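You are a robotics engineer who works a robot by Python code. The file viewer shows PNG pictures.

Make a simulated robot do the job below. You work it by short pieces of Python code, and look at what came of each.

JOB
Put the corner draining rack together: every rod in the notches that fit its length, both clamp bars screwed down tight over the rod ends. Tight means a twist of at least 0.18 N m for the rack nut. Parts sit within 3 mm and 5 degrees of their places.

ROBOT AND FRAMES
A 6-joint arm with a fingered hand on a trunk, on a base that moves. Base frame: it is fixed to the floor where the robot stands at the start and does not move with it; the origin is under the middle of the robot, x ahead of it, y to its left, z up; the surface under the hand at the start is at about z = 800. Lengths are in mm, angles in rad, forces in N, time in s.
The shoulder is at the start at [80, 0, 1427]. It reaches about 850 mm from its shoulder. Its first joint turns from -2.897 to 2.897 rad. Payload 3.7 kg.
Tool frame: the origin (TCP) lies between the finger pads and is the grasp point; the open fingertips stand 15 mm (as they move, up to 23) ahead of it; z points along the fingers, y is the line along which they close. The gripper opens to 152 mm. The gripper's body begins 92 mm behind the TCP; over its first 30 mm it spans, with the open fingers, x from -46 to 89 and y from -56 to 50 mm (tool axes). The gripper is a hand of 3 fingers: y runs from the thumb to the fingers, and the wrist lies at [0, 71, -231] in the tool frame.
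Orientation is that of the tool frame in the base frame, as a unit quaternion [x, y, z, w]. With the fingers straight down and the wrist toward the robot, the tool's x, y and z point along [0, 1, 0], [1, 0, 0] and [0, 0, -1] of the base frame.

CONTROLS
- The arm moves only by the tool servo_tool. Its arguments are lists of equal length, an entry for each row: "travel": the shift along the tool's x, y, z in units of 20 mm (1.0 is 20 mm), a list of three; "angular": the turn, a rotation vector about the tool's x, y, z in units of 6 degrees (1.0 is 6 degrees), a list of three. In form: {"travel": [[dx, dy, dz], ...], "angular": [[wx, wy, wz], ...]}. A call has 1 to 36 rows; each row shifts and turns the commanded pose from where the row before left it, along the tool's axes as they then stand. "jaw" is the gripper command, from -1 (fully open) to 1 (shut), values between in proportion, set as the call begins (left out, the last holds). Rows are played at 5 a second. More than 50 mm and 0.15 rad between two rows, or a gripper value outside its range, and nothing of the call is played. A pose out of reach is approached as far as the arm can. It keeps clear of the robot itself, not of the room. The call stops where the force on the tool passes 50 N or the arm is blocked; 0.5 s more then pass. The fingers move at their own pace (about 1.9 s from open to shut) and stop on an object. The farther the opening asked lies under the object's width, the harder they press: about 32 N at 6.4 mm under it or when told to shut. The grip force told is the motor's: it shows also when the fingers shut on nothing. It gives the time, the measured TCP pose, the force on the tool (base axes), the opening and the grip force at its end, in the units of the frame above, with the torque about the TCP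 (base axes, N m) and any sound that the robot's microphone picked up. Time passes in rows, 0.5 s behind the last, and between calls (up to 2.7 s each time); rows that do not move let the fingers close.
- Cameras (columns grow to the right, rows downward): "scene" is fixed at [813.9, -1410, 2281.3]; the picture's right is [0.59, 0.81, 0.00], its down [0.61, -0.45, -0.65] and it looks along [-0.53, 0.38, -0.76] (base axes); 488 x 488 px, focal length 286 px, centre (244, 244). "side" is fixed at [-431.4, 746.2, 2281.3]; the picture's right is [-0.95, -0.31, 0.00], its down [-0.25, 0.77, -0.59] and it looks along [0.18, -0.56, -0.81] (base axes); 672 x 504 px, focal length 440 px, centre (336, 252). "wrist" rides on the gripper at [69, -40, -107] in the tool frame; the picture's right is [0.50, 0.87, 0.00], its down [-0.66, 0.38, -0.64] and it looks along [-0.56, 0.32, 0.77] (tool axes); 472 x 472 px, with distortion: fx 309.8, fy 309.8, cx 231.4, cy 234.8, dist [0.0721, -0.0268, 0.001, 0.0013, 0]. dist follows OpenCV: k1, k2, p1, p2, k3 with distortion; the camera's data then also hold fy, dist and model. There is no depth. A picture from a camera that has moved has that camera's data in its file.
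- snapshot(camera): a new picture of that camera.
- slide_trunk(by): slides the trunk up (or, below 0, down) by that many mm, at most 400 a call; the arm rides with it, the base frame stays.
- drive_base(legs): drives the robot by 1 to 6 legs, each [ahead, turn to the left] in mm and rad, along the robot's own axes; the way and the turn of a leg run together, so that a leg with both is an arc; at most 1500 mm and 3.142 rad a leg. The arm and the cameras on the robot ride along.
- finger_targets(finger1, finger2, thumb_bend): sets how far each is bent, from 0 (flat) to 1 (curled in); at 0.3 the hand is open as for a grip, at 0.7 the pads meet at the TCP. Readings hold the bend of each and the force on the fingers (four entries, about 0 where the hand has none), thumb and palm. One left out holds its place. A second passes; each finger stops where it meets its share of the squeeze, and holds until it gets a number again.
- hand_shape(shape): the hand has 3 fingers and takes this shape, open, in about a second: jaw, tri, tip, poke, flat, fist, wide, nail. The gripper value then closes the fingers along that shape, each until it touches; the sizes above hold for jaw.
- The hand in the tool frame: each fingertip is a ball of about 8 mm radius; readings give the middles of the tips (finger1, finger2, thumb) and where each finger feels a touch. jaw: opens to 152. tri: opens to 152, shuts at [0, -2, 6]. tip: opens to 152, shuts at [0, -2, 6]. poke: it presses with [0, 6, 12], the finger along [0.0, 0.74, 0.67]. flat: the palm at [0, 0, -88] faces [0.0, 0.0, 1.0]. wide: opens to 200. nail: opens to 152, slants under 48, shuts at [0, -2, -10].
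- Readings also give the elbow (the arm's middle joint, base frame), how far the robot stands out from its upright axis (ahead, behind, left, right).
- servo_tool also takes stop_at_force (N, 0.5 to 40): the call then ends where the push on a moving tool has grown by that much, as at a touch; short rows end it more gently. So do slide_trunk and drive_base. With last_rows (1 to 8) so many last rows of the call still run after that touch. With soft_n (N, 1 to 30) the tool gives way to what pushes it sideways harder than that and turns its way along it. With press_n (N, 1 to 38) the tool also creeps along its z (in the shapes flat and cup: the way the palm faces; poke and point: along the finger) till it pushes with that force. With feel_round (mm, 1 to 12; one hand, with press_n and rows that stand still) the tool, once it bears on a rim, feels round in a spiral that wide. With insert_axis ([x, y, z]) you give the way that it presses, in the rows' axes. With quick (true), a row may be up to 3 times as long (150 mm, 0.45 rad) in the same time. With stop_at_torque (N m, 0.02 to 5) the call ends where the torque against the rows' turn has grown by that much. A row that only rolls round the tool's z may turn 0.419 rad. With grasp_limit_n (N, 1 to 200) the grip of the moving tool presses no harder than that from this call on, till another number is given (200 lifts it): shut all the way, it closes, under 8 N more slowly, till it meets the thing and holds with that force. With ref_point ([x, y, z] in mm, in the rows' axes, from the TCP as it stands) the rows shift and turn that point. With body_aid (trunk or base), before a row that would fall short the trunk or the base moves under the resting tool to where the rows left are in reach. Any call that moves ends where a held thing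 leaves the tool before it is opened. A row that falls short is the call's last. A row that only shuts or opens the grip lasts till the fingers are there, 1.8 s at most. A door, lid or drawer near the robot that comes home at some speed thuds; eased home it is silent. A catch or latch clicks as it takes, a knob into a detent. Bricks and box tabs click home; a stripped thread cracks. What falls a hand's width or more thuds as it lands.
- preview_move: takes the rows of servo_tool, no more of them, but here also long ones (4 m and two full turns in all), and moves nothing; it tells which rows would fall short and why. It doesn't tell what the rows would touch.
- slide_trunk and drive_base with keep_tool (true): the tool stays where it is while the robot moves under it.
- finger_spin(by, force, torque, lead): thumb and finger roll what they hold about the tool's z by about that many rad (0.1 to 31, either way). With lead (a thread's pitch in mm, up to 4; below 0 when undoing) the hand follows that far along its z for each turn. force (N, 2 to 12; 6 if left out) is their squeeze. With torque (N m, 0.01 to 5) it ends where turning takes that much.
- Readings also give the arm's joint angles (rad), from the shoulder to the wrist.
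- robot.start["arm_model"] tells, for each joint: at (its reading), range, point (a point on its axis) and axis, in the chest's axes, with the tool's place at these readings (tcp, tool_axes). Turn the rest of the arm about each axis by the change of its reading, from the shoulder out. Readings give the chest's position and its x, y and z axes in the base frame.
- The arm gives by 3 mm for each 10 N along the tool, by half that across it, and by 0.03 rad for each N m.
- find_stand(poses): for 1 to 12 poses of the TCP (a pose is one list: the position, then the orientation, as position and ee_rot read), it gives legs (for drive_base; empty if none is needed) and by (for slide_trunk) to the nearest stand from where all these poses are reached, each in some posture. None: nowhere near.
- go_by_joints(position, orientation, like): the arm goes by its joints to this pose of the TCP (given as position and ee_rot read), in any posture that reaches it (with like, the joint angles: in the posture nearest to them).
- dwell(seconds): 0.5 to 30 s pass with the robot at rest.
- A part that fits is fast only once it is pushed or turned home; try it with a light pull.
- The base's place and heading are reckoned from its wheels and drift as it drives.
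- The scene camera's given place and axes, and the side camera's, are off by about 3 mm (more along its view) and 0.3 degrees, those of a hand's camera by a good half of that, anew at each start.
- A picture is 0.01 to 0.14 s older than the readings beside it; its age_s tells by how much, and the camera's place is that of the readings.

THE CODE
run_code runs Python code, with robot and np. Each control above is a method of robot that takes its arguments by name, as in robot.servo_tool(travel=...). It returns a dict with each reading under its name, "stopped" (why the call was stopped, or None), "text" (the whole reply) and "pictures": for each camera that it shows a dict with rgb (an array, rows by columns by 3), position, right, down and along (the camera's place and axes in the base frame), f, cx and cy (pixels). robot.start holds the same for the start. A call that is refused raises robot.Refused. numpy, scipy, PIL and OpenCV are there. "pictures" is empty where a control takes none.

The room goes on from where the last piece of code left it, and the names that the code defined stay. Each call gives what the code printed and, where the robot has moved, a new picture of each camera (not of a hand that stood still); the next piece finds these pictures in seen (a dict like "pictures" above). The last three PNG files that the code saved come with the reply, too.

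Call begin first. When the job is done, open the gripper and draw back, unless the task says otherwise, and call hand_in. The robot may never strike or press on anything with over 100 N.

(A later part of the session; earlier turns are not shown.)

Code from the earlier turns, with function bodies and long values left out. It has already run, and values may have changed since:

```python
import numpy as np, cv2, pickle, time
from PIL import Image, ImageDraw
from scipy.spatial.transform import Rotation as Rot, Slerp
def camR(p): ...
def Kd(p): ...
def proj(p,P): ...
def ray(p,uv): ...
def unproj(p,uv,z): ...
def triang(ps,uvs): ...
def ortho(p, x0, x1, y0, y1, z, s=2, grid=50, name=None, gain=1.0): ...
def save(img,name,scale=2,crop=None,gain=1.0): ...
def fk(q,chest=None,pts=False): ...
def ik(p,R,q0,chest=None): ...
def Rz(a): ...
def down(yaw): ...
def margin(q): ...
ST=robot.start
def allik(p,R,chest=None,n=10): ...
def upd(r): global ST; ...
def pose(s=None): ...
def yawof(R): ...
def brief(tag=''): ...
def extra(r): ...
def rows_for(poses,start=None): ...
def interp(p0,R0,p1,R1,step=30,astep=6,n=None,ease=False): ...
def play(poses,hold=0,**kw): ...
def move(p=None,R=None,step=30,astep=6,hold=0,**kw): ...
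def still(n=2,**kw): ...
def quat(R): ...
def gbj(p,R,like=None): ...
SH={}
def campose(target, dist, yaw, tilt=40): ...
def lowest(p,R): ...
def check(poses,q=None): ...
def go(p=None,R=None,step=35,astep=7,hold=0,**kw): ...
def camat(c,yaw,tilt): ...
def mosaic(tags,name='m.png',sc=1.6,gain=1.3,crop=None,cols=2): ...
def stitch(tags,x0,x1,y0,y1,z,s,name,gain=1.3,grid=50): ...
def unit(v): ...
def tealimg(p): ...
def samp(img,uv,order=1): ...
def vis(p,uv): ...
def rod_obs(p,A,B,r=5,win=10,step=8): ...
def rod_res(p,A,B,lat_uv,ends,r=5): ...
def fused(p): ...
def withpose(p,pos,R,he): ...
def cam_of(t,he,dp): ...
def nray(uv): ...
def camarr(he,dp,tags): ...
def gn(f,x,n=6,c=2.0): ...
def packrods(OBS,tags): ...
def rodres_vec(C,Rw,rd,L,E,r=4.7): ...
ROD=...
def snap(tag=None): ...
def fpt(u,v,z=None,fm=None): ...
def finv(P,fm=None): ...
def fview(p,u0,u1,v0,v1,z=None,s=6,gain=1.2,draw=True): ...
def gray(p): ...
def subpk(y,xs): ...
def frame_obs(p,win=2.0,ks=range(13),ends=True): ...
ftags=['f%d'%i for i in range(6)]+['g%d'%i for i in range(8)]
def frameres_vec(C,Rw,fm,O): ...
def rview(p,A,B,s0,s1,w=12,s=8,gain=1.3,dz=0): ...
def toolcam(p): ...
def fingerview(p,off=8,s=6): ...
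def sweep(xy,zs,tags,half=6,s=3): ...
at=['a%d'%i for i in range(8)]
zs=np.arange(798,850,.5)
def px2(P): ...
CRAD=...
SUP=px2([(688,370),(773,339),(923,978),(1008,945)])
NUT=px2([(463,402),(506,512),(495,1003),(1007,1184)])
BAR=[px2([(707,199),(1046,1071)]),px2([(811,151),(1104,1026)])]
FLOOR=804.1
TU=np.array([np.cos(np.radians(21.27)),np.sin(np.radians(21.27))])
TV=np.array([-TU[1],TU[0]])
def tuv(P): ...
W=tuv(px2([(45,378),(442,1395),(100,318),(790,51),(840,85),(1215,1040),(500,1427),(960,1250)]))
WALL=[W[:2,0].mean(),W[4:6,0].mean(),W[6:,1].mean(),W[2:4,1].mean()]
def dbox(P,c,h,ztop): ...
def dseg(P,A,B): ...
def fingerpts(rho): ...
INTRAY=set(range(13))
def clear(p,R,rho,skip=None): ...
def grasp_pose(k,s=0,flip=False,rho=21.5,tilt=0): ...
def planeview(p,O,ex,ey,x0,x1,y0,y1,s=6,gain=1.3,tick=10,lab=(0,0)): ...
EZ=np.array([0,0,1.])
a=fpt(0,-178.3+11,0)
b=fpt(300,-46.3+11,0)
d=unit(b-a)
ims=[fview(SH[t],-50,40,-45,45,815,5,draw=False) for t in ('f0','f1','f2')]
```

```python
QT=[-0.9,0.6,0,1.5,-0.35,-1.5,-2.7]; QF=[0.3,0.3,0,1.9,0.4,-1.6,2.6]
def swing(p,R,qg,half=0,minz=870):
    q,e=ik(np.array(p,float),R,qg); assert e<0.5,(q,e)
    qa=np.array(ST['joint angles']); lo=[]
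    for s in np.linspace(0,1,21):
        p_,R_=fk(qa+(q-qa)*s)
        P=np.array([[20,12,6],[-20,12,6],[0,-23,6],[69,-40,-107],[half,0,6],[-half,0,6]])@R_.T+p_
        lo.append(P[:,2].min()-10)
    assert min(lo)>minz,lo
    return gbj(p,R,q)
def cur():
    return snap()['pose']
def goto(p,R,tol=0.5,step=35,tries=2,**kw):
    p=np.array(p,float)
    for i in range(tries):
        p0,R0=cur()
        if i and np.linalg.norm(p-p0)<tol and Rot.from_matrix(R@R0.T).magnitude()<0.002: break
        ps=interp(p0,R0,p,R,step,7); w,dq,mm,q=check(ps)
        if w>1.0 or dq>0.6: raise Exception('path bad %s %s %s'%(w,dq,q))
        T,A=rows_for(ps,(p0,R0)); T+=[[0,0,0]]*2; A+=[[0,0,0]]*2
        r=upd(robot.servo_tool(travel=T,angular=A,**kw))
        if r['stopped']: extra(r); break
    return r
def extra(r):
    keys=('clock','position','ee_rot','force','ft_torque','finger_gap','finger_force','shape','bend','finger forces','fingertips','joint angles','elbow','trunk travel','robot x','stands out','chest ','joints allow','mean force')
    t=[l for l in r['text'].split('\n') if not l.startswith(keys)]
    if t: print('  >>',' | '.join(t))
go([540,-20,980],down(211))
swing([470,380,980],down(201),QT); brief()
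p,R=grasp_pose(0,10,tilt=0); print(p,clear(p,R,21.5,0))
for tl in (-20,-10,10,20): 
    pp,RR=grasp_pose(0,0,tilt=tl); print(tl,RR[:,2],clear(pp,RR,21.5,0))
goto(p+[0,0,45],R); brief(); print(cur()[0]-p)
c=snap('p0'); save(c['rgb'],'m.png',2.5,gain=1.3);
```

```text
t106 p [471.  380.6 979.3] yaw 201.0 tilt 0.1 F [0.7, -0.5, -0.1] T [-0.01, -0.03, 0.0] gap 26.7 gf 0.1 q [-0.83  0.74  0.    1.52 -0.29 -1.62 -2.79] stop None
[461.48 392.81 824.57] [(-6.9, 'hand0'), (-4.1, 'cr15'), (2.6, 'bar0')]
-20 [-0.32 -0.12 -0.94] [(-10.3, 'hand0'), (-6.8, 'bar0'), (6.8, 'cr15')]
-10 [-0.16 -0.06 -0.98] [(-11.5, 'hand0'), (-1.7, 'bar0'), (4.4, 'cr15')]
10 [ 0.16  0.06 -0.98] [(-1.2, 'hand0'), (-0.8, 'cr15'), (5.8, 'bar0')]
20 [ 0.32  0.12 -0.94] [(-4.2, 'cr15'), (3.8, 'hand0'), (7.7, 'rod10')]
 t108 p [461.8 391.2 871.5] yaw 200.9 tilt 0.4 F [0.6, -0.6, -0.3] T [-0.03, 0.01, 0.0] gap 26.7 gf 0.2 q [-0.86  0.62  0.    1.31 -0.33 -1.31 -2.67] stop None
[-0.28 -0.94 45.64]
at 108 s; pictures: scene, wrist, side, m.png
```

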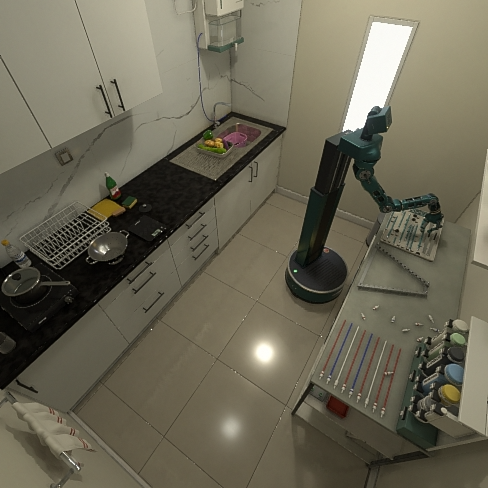

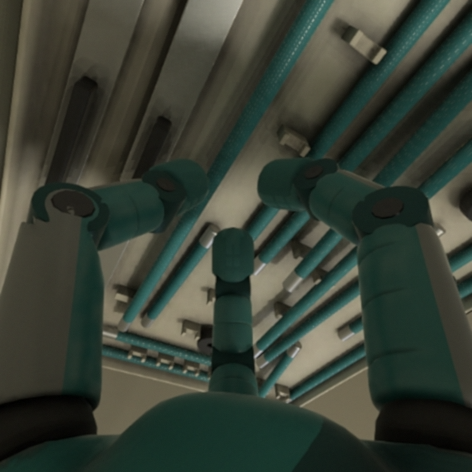

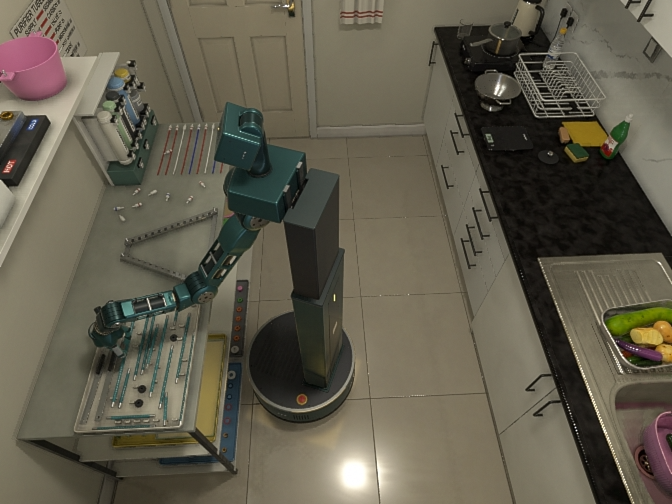

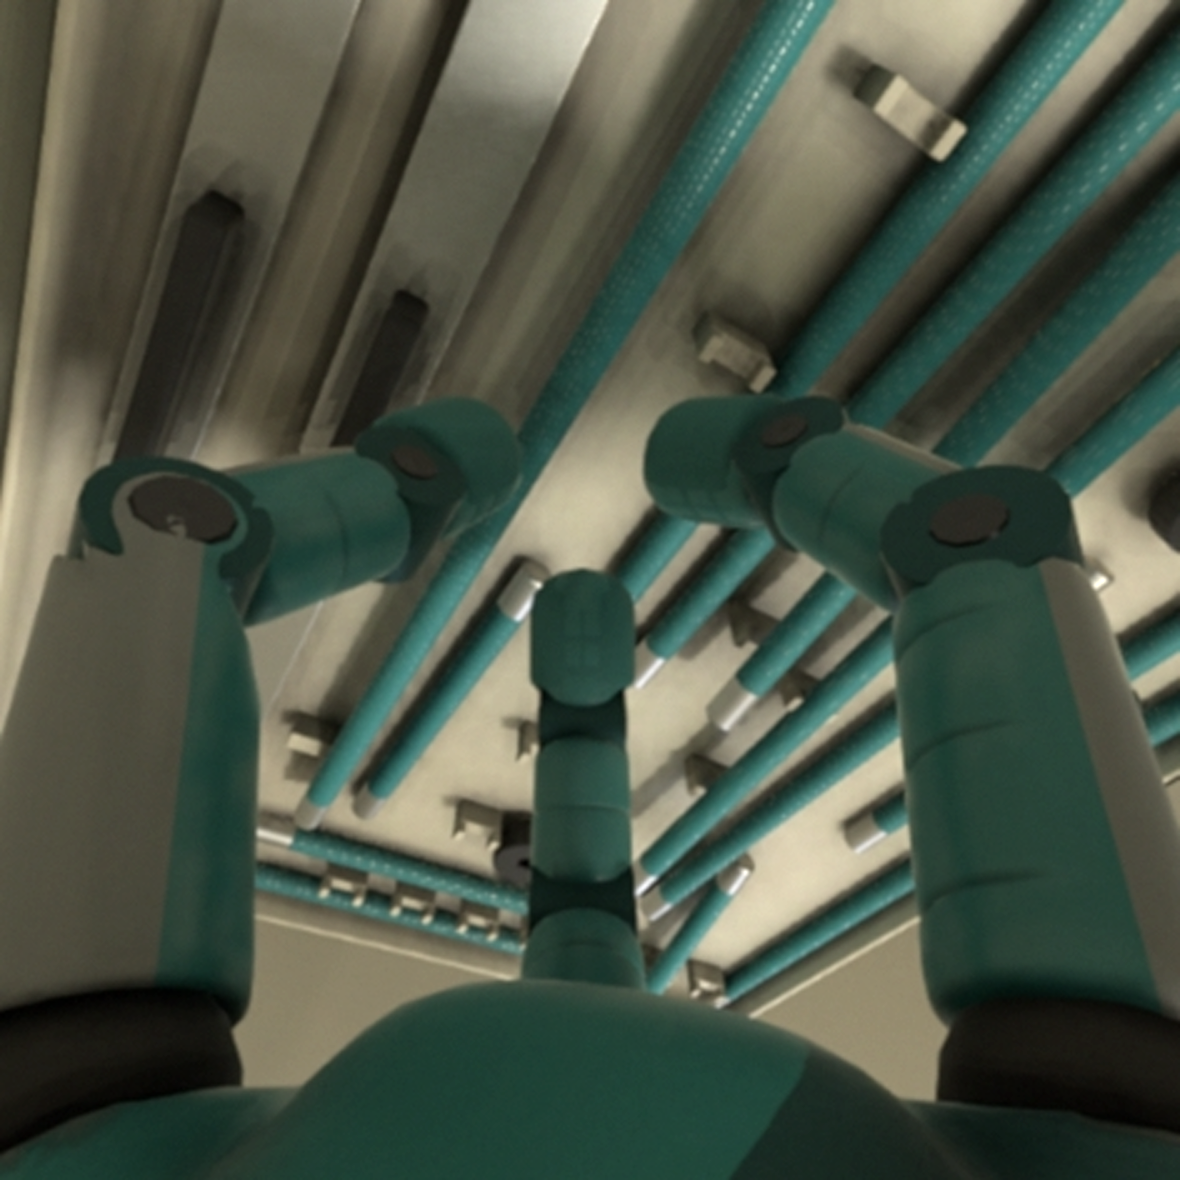

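```python
def search(k,ss,tilts=(0,),flip=False,rho=21.5,n=6):
    res=[]
    for s in ss:
        for tl in tilts:
            p,R=grasp_pose(k,s,flip,rho,tl); c=clear(p,R,rho,k); res.append((c[0][0],int(s),tl,c[:2]))
    res.sort(key=lambda r:-min(r[0],4)+abs(r[1])*.02+abs(r[2])*.03)
    for r in res[:n]: print(k,r)
search(0,range(-40,41,5),(0,10,15,20,25))
for d in ([0,0.9,0],[0,0,0],[0,0.9,0],[0,-0.9,0],[0,-0.9,0],[0.5,0,0],[0.5,0,0],[-1,0,0],[0,0,-1],[0,0,1]):
    p0,R0=cur(); r=upd(robot.servo_tool(travel=[(R0.T@np.array(d)/20).tolist()]+[[0,0,0]]*2,angular=[[0,0,0]]*3)); c=snap(); print(d,c['pose'][0]-p0,c['pose'][0],r['position'])
```

```text
0 (5.8, 35, 10, [(5.8, 'bar0'), (7.1, 'cr15')])
0 (4.2, 40, 10, [(4.2, 'cr15'), (5.8, 'bar0')])
0 (7.0, 35, 15, [(7.0, 'bar0'), (7.2, 'cr15')])
0 (4.3, 40, 15, [(4.3, 'cr15'), (6.0, 'cr16')])
0 (7.3, 35, 20, [(7.3, 'cr15'), (8.1, 'bar0')])
0 (4.4, 40, 20, [(4.4, 'cr15'), (4.9, 'cr16')])
[0, 0.9, 0] [ 1.46  1.41 -0.25] [462.66 393.29 869.96] [463.2, 393.4, 870.6]
[0, 0, 0] [-0.04 -0.07 -0.13] [462.62 393.22 869.83] [463.1, 393.3, 870.4]
[0, 0.9, 0] [-0.65  0.65  0.73] [461.97 393.87 870.56] [461.4, 393.7, 870.5]
[0, -0.9, 0] [-0.62 -0.08 -0.08] [461.35 393.78 870.48] [461.1, 393.4, 870.4]
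[0, -0.9, 0] [ 0.97 -1.13  0.45] [462.32 392.66 870.93] [463.6, 391.7, 870.7]
[0.5, 0, 0] [ 0.    0.06 -0.  ] [462.32 392.72 870.93] [463.6, 391.8, 870.7]
[0.5, 0, 0] [ 0.  0. -0.] [462.32 392.72 870.92] [463.6, 391.8, 870.7]
[-1, 0, 0] [-0. -0.  0.] [462.32 392.72 870.93] [463.6, 391.8, 870.7]
[0, 0, -1] [-0.5  -0.11 -1.2 ] [461.82 392.61 869.72] [462.0, 392.4, 870.0]
[0, 0, 1] [0.42 0.63 0.9 ] [462.24 393.23 870.63] [463.5, 392.5, 870.2]
at 115 s; pictures: scene, wrist, side
```

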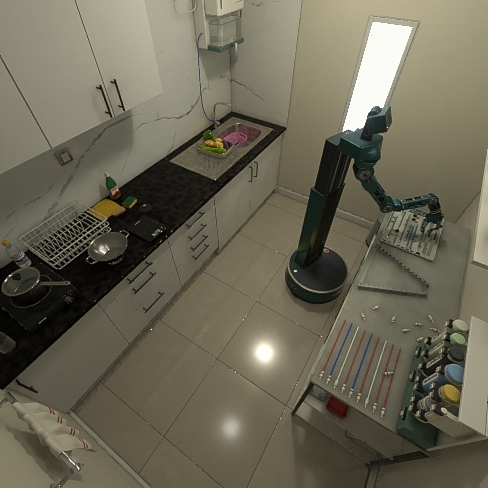

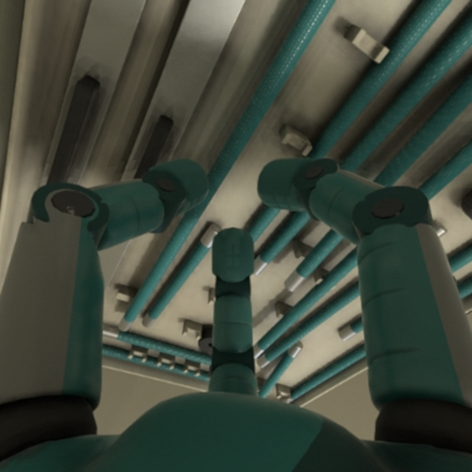

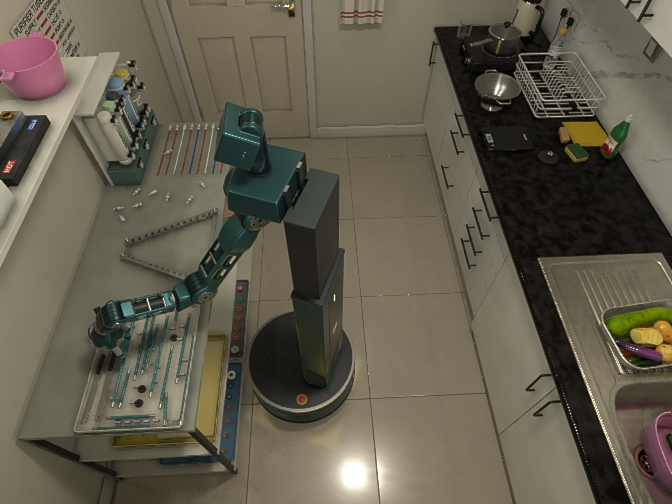

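```python
ref=snap()
def imshift(c):
    f=lambda im: cv2.cvtColor(ortho({**ref,'rgb':im},440,500,290,370,815,3,0),cv2.COLOR_RGB2GRAY).astype(np.float32)
    a=f(ref['rgb']); b=f(c['rgb']); Wm=np.eye(2,3,dtype=np.float32)
    m=((a>0)&(b>0)).astype(np.uint8); m=cv2.erode(m,np.ones((9,9)))
    _,Wm=cv2.findTransformECC(a,b,Wm,cv2.MOTION_TRANSLATION,(3,50,1e-5),m,3)
    return np.array([-Wm[0,2],Wm[1,2]])/3
tot=np.zeros(3)
for d in ([0.5,0,0],)*4+([-0.5,0,0],)*6+([0,.5,0],)*3+([0,-.5,0],)*4+([2,0,0],[0,2,0],[-2,0,0],[0,-2,0]):
    p0,R0=cur(); r=upd(robot.servo_tool(travel=[(R0.T@np.array(d)/20).tolist()]+[[0,0,0]]*2,angular=[[0,0,0]]*3)); c=snap(); tot+=d
    print(d,'cmd',tot[:2],'img',imshift(c),'fused',c['pose'][0]-ref['pose'][0])
```

```text
[0.5, 0, 0] cmd [0.5 0. ] img [0.06 0.02] fused [0.03 0.04 0.04]
[0.5, 0, 0] cmd [1. 0.] img [ 0.94 -0.45] fused [ 0.36 -0.33 -0.6 ]
[0.5, 0, 0] cmd [1.5 0. ] img [ 0.9  -0.37] fused [ 0.3  -0.29 -0.53]
[0.5, 0, 0] cmd [2. 0.] img [ 2.32 -0.12] fused [ 2.13 -0.09 -0.28]
[-0.5, 0, 0] cmd [1.5 0. ] img [ 0.75 -0.2 ] fused [0.81 0.21 0.16]
[-0.5, 0, 0] cmd [1. 0.] img [ 0.8  -0.26] fused [ 1.03 -0.12  0.17]
[-0.5, 0, 0] cmd [0.5 0. ] img [-0.66 -0.34] fused [-0.49 -0.4   0.29]
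[-0.5, 0, 0] cmd [0. 0.] img [-0.54 -0.33] fused [-0.43 -0.37  0.26]
[-0.5, 0, 0] cmd [-0.5  0. ] img [-0.54 -0.32] fused [-0.4  -0.37  0.25]
[-0.5, 0, 0] cmd [-1.  0.] img [-1.99 -0.51] fused [-1.83 -0.87  0.1 ]
[0, 0.5, 0] cmd [-1.   0.5] img [-1.86 -0.42] fused [-1.73 -0.79  0.17]
[0, 0.5, 0] cmd [-1.  1.] img [-1.17  0.66] fused [-1.39  0.51  0.42]
[0, 0.5, 0] cmd [-1.   1.5] img [-1.23  0.53] fused [-1.68  0.15 -0.04]
[0, -0.5, 0] cmd [-1.  1.] img [-1.2   0.54] fused [-1.65  0.16 -0.04]
[0, -0.5, 0] cmd [-1.   0.5] img [-1.2   0.57] fused [-1.65  0.22 -0.04]
[0, -0.5, 0] cmd [-1.  0.] img [-1.75 -0.16] fused [-1.84 -0.55 -0.4 ]
[0, -0.5, 0] cmd [-1.  -0.5] img [-1.5  -1.29] fused [-1.47 -1.39 -0.54]
[2, 0, 0] cmd [ 1.  -0.5] img [ 0.84 -0.41] fused [ 0.93 -0.71 -0.8 ]
[0, 2, 0] cmd [1.  1.5] img [0.52 1.47] fused [ 0.1   1.58 -0.75]
[-2, 0, 0] cmd [-1.   1.5] img [-0.84  1.45] fused [-1.42  1.12 -0.96]
[0, -2, 0] cmd [-1.  -0.5] img [-1.12 -0.73] fused [-1.52 -1.2  -0.96]
at 130 s; pictures: scene, wrist, side
```

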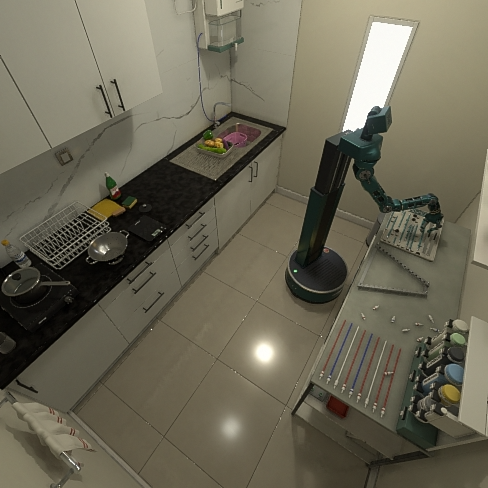

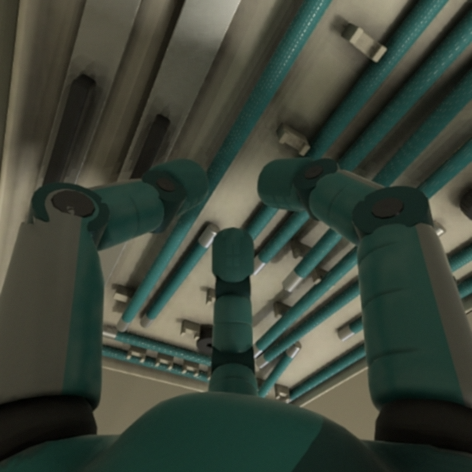

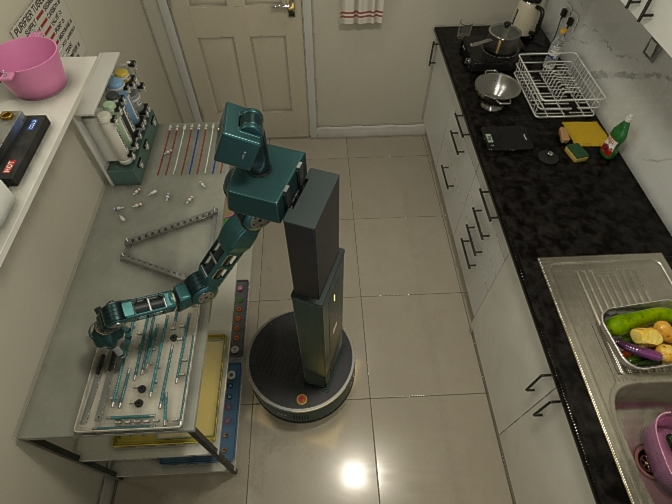

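```python
def rel(dp=(0,0,0),dR=None,n=1,hold=2,**kw):
    # relative move in base axes
    p0,R0=pose(); R1=R0 if dR is None else dR@R0
    T,A=rows_for(interp(p0,R0,p0+np.array(dp,float),R1,n=n),(p0,R0))
    r=upd(robot.servo_tool(travel=T+[[0,0,0]]*hold,angular=A+[[0,0,0]]*hold,**kw)); extra(r); return r
def hand():
    print('   tips',ST['fingertips'],'ff',ST['finger forces'],'gap',ST['finger_gap'],'gf',ST['finger_force'],'meanF',ST.get('mean force'))
p,R=grasp_pose(0,33,tilt=10); print(clear(p,R,21.5,0))
goto(p+[0,0,25],R); still(8); hand(); F0=ST['mean force']
goto(p,R,step=8,tries=1,stop_at_force=4); brief(); hand(); print(cur()[0]-p)
c=snap('p0'); save(c['rgb'],'m.png',2.5,gain=1.3);
```

```text
[(5.1, 'cr15'), (5.8, 'bar0'), (11.8, 'hand0')]
   tips [[18.4, 10.6, 6.2], [-19.0, 10.5, 5.4], [0.0, -21.9, 5.9]] ff [0.0, 0.0, 0.0, 0.1, 0.0, 0.0] gap 26.7 gf 0.0 meanF [-0.25, 0.11, 0.0]
 t135 p [470.8 371.4 823.4] yaw 201.0 tilt 9.9 F [0.0, -1.2, -0.4] T [-0.03, -0.02, 0.0] gap 26.7 gf 0.1 q [-0.86  0.44  0.    1.39 -0.43 -1.06 -2.6 ] stop None
   tips [[18.4, 10.6, 6.2], [-19.0, 10.5, 5.4], [0.0, -21.9, 5.9]] ff [0.0, 0.0, 0.0, 0.1, 0.1, 0.0] gap 26.7 gf 0.1 meanF [-0.5, 0.11, -0.18]
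[0.19 0.44 0.07]
at 135 s; pictures: scene, wrist, side, m.png
```

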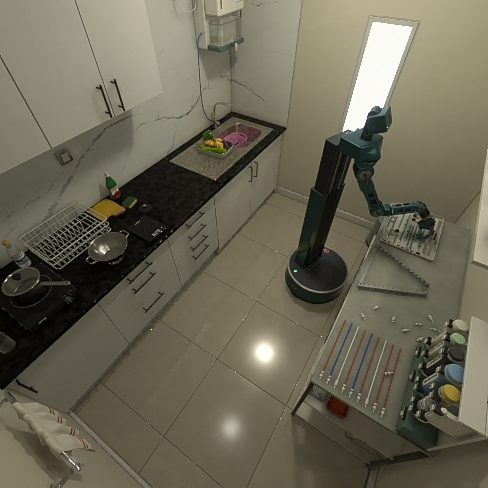

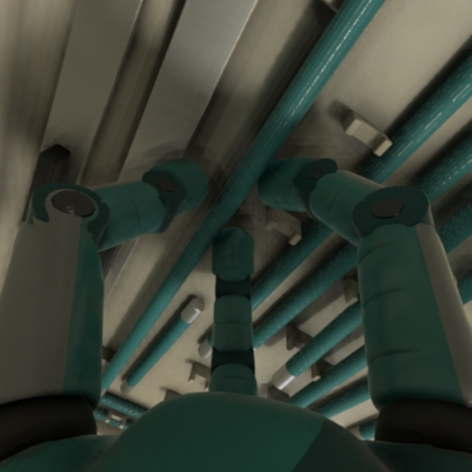

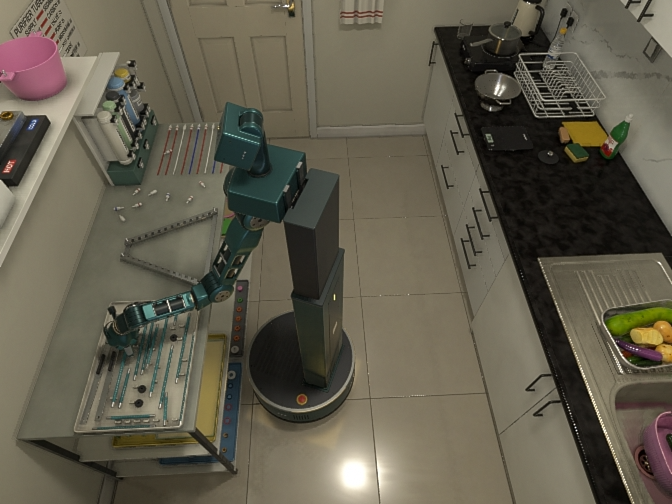

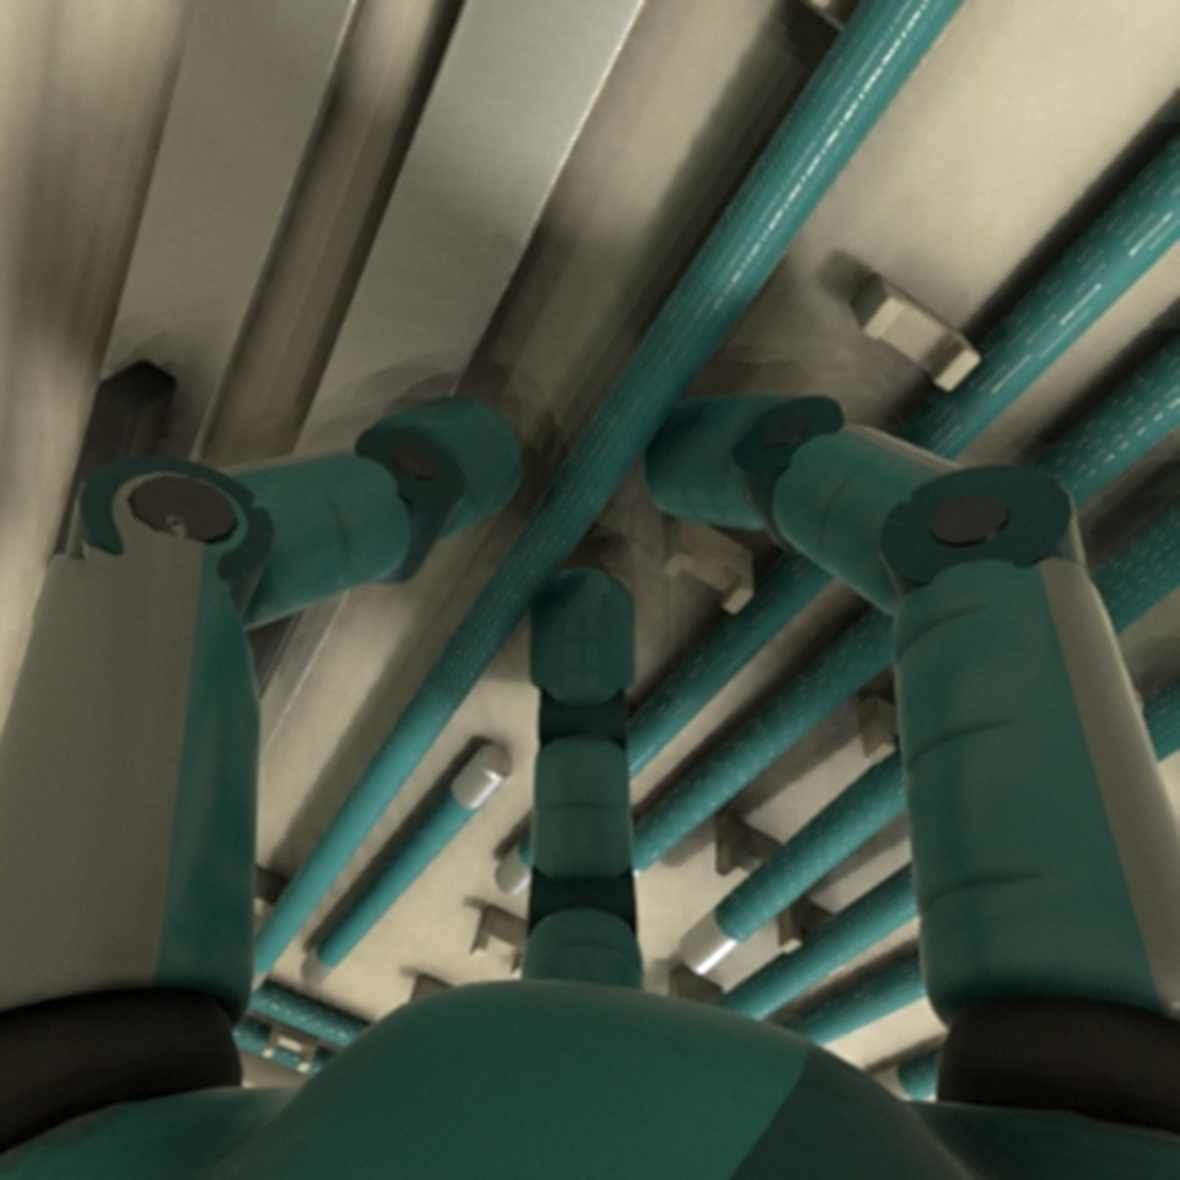

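```python
r=still(10,jaw=1,grasp_limit_n=15); brief(); hand(); print(r['text'])
c=snap('p1'); G0=c['pose']; save(c['rgb'],'m.png',2.5,gain=1.3);
```

```text
>> touch: [[3.8, -0.1, 3.5], [-1.9, -1.0, 4.2], [0.6, -11.5, 5.1]]
 t138 p [470.8 371.3 823.2] yaw 201.0 tilt 9.9 F [0.0, -0.2, -0.1] T [-0.02, -0.01, 0.0] gap 11.1 gf 14.8 q [-0.86  0.44  0.    1.39 -0.43 -1.06 -2.6 ] stop None
   tips [[7.6, 4.2, 2.8], [-5.8, 3.2, 5.5], [-0.5, -16.4, 6.8]] ff [11.1, 15.1, 0.0, 0.1, 15.6, 0.1] gap 11.1 gf 14.8 meanF [-0.02, 0.0, 0.08]
clock: 138.1
position: [470.8, 371.3, 823.2]
ee_rot: [0.821, -0.564, 0.051, -0.07]
force: [0.0, -0.2, -0.1]
mean force: [-0.02, 0.0, 0.08]
ft_torque: [-0.02, -0.01, 0.0]
finger_gap: 11.1
finger_force: 14.8
shape: tip
bend: [0.71, 0.71, 0.65]
finger forces: [11.1, 15.1, 0.0, 0.1, 15.6, 0.1]
fingertips: [[7.6, 4.2, 2.8], [-5.8, 3.2, 5.5], [-0.5, -16.4, 6.8]]
touch: [[3.8, -0.1, 3.5], [-1.9, -1.0, 4.2], [0.6, -11.5, 5.1]]
joint angles: [-0.857, 0.442, 0.0, 1.391, -0.428, -1.063, -2.595]
elbow: [199.8, 134.3, 1005.9]
joints allow a turn about the tool's z of: [2.094, -0.175]
trunk travel left (down, up): [-658.0, 182.0]
robot x, y, heading: [0.2, -1.6, -0.002]
stands out: [538.0, 268.0, 417.0, 304.0]
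chest position: [-0.7, 0.2, 1296.6]
chest axes: [[1.0, 0.0, -0.0001], [0.0, 1.0, -0.0002], [0.0001, 0.0002, 1.0]]
at 138 s; pictures: scene, wrist, side, m.png
```

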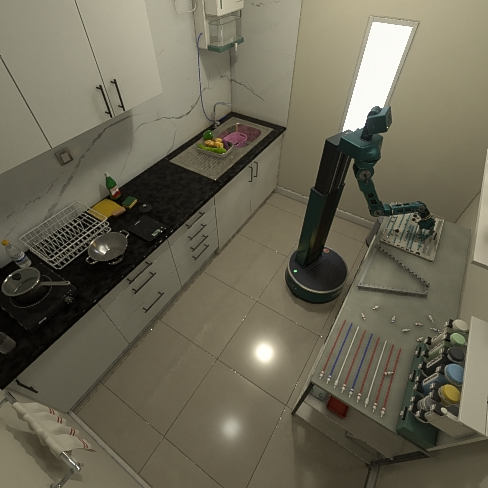

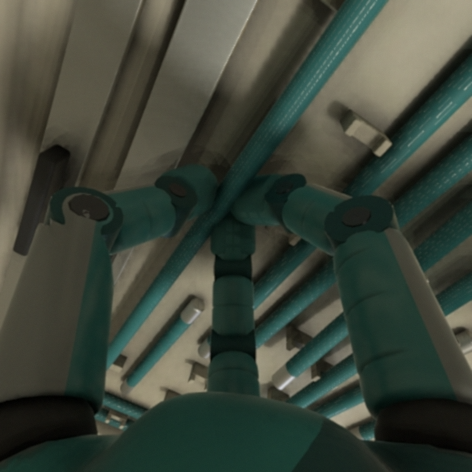

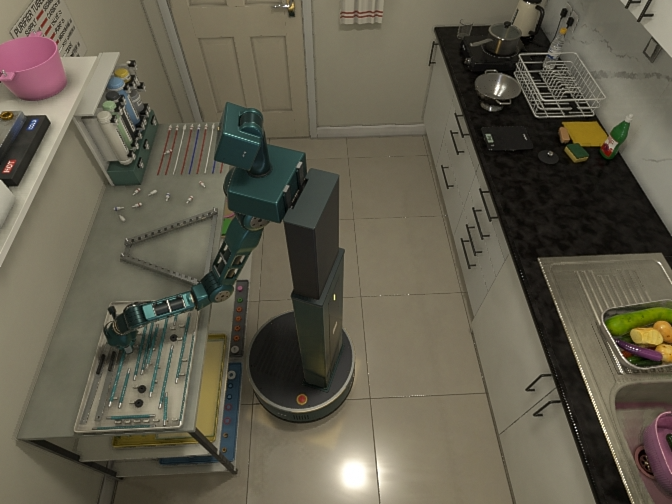

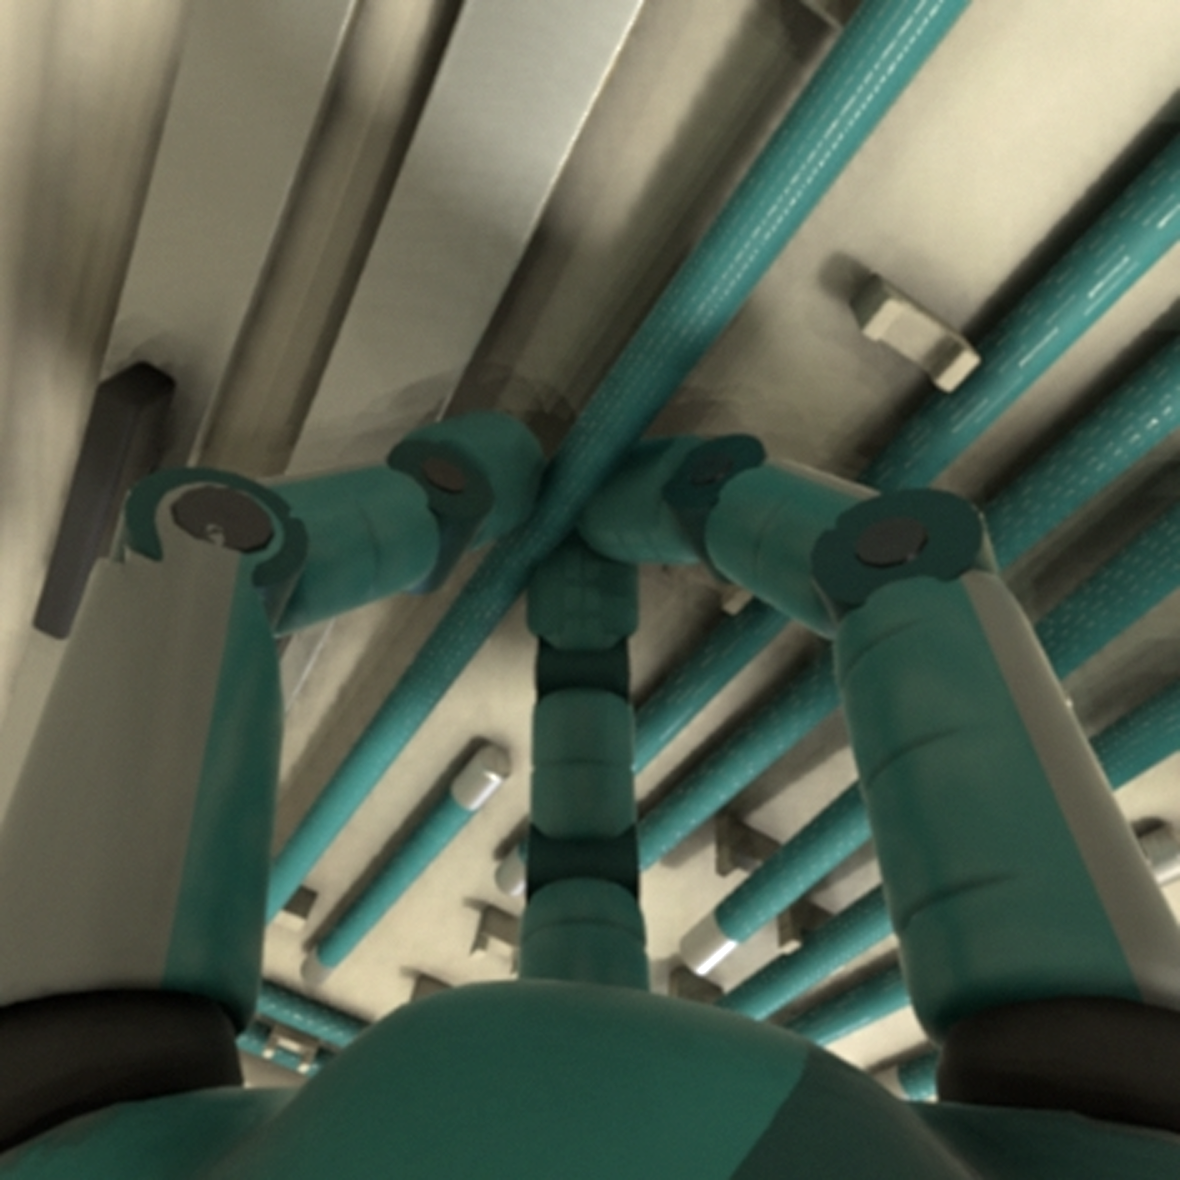

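```python
still(8,jaw=0.62); hand()
c=snap('p2')
r=upd(robot.finger_targets(finger1=0.63,finger2=0.63,thumb_bend=0.62)); extra(r); hand(); print(ST['bend'])
c=snap('p3')
mosaic(['p2','p3'])
```

```text
tips [[19.5, 11.1, 6.3], [-20.3, 12.3, 5.6], [0.0, -21.9, 5.7]] ff [0.0, 0.1, 0.0, 0.0, 0.1, 0.1] gap 30.0 gf 0.1 meanF [0.18, -0.05, -0.22]
   tips [[19.5, 11.1, 6.3], [-19.8, 10.4, 5.8], [0.6, -23.6, 6.1]] ff [0.0, 0.0, 0.0, 0.1, 0.0, 0.1] gap 24.4 gf 0.0 meanF [-0.04, 0.36, -0.21]
[0.63, 0.63, 0.62]
at 142 s; pictures: scene, wrist, side, m.png
```

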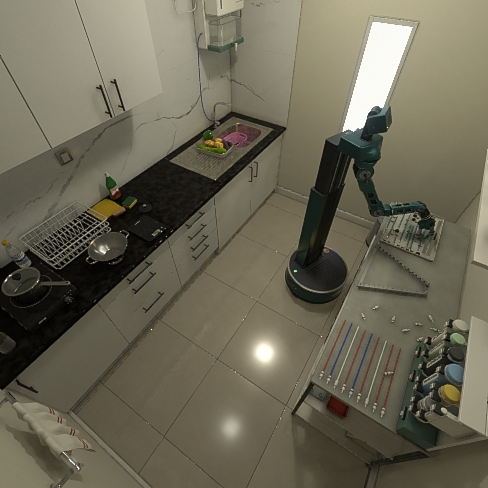

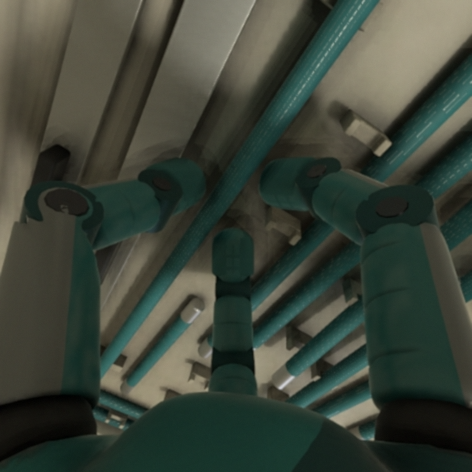

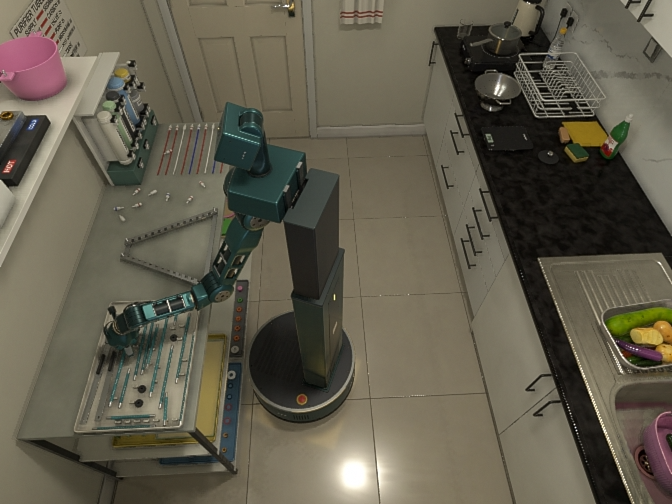

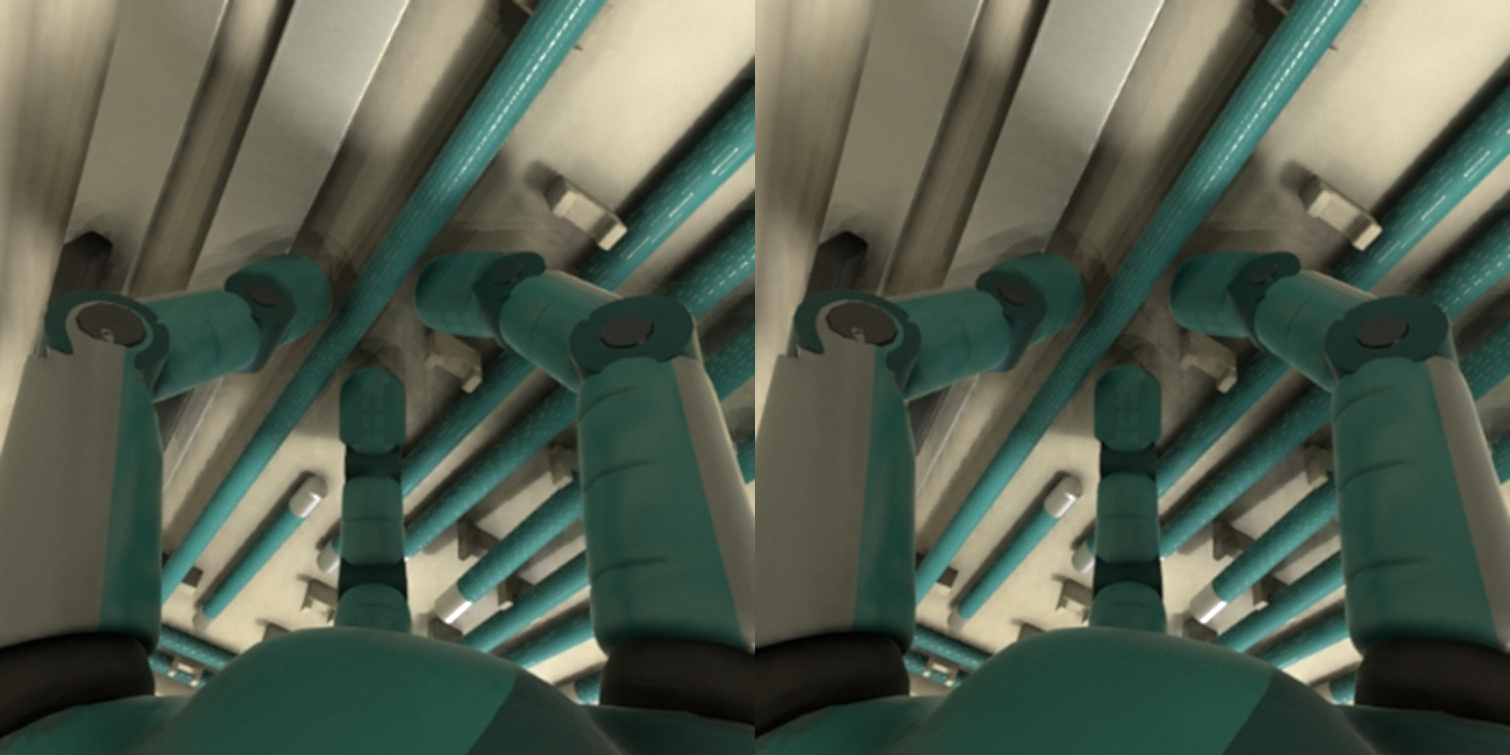

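```python
rel(np.r_[TU*4,0.5]); 
r=upd(robot.finger_targets(thumb_bend=0.75)); extra(r); hand(); print(ST['bend'])
snap('p4')
r=upd(robot.dwell(seconds=1)); extra(r); hand(); brief()
snap('p5'); mosaic(['p4','p5'])
```

```text
>> touch: [-, -, [0.8, -29.6, 12.9]]
   tips [[19.5, 11.1, 6.3], [-19.8, 10.4, 5.8], [-0.3, -16.2, 7.3]] ff [0.1, 0.0, 0.0, 0.0, 0.1, 0.0] gap 18.4 gf 0.0 meanF [-0.48, -0.22, 0.27]
[0.63, 0.63, 0.67]
   tips [[19.5, 11.1, 6.3], [-19.8, 10.4, 5.8], [-0.3, -16.2, 7.3]] ff [0.1, 0.0, 0.0, 0.0, 0.0, 0.1] gap 18.4 gf 0.0 meanF [0.23, 0.16, 0.25]
 t144 p [473.5 370.9 823.6] yaw 201.0 tilt 9.9 F [0.1, 0.1, 0.6] T [-0.01, 0.01, -0.02] gap 18.4 gf 0.0 q [-0.85  0.45  0.    1.38 -0.42 -1.06 -2.6 ] stop None
at 145 s; pictures: scene, wrist, side, m.png
```

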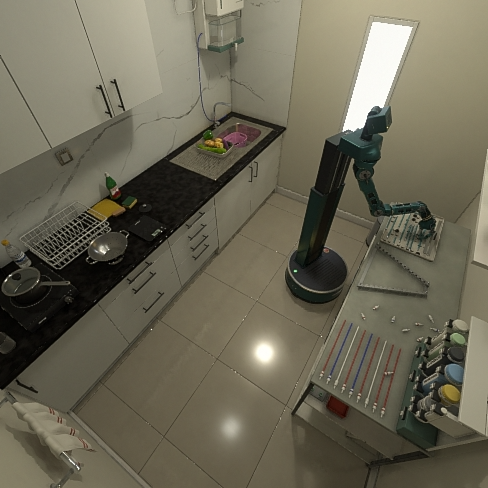

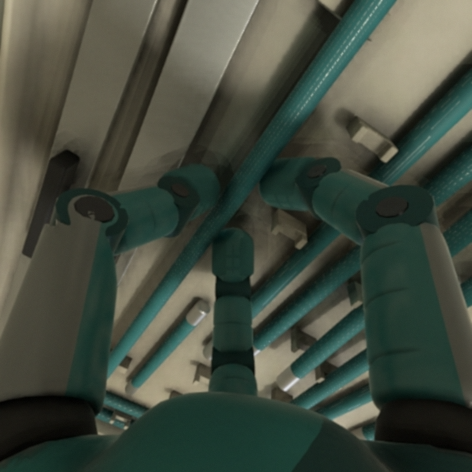

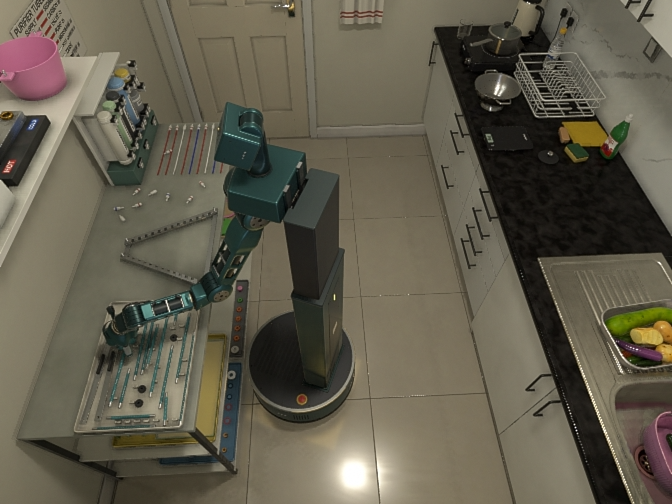

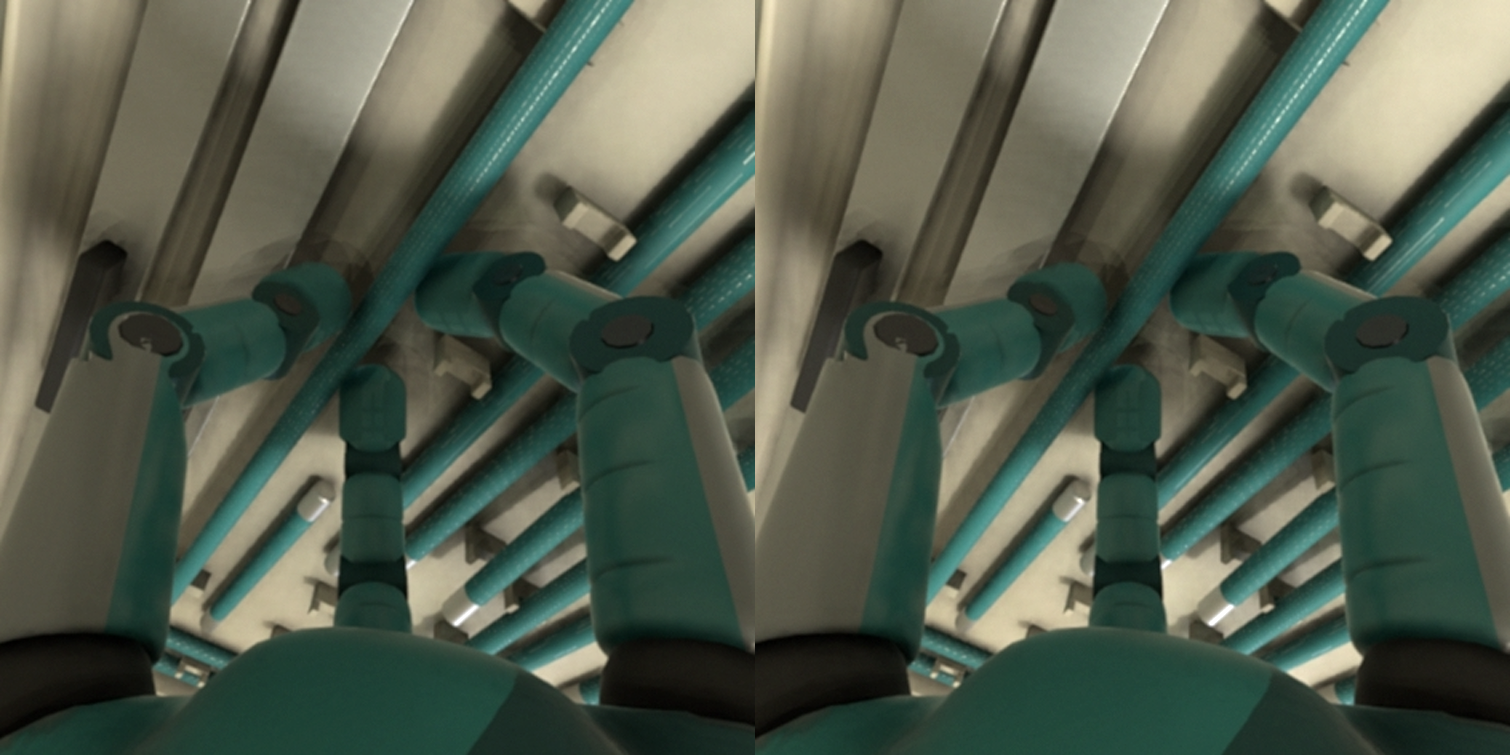

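```python
r=upd(robot.finger_targets(thumb_bend=0.78)); extra(r); hand(); print(ST['bend'])
snap('p4')
r=upd(robot.dwell(seconds=1)); extra(r); hand(); brief()
snap('p5'); mosaic(['p4','p5'])
```

```text
>> touch: [[20.2, 4.8, 5.0], [-18.6, 5.0, 6.1], [-0.4, -4.9, 5.2]]
   tips [[18.5, 10.1, 6.9], [-19.4, 10.6, 7.2], [-0.7, -10.1, 3.9]] ff [6.9, 5.6, 0.1, 0.1, 12.6, 0.0] gap 14.0 gf 12.6 meanF [-0.12, 0.03, 0.17]
[0.62, 0.62, 0.68]
  >> touch: [[20.0, 4.9, 5.9], [-18.9, 6.0, 5.9], [-0.5, -4.9, 6.0]]
   tips [[18.5, 10.1, 6.9], [-19.4, 10.6, 7.2], [-0.7, -10.1, 3.9]] ff [7.0, 6.0, 0.1, 0.0, 12.9, 0.0] gap 14.1 gf 12.6 meanF [0.21, -0.07, 0.21]
 t147 p [473.5 370.9 823.7] yaw 201.0 tilt 9.9 F [0.2, -0.2, 0.6] T [0.03, 0.01, 0.0] gap 14.1 gf 12.6 q [-0.85  0.45  0.    1.38 -0.42 -1.06 -2.6 ] stop None
at 147 s; pictures: scene, wrist, side, m.png
```

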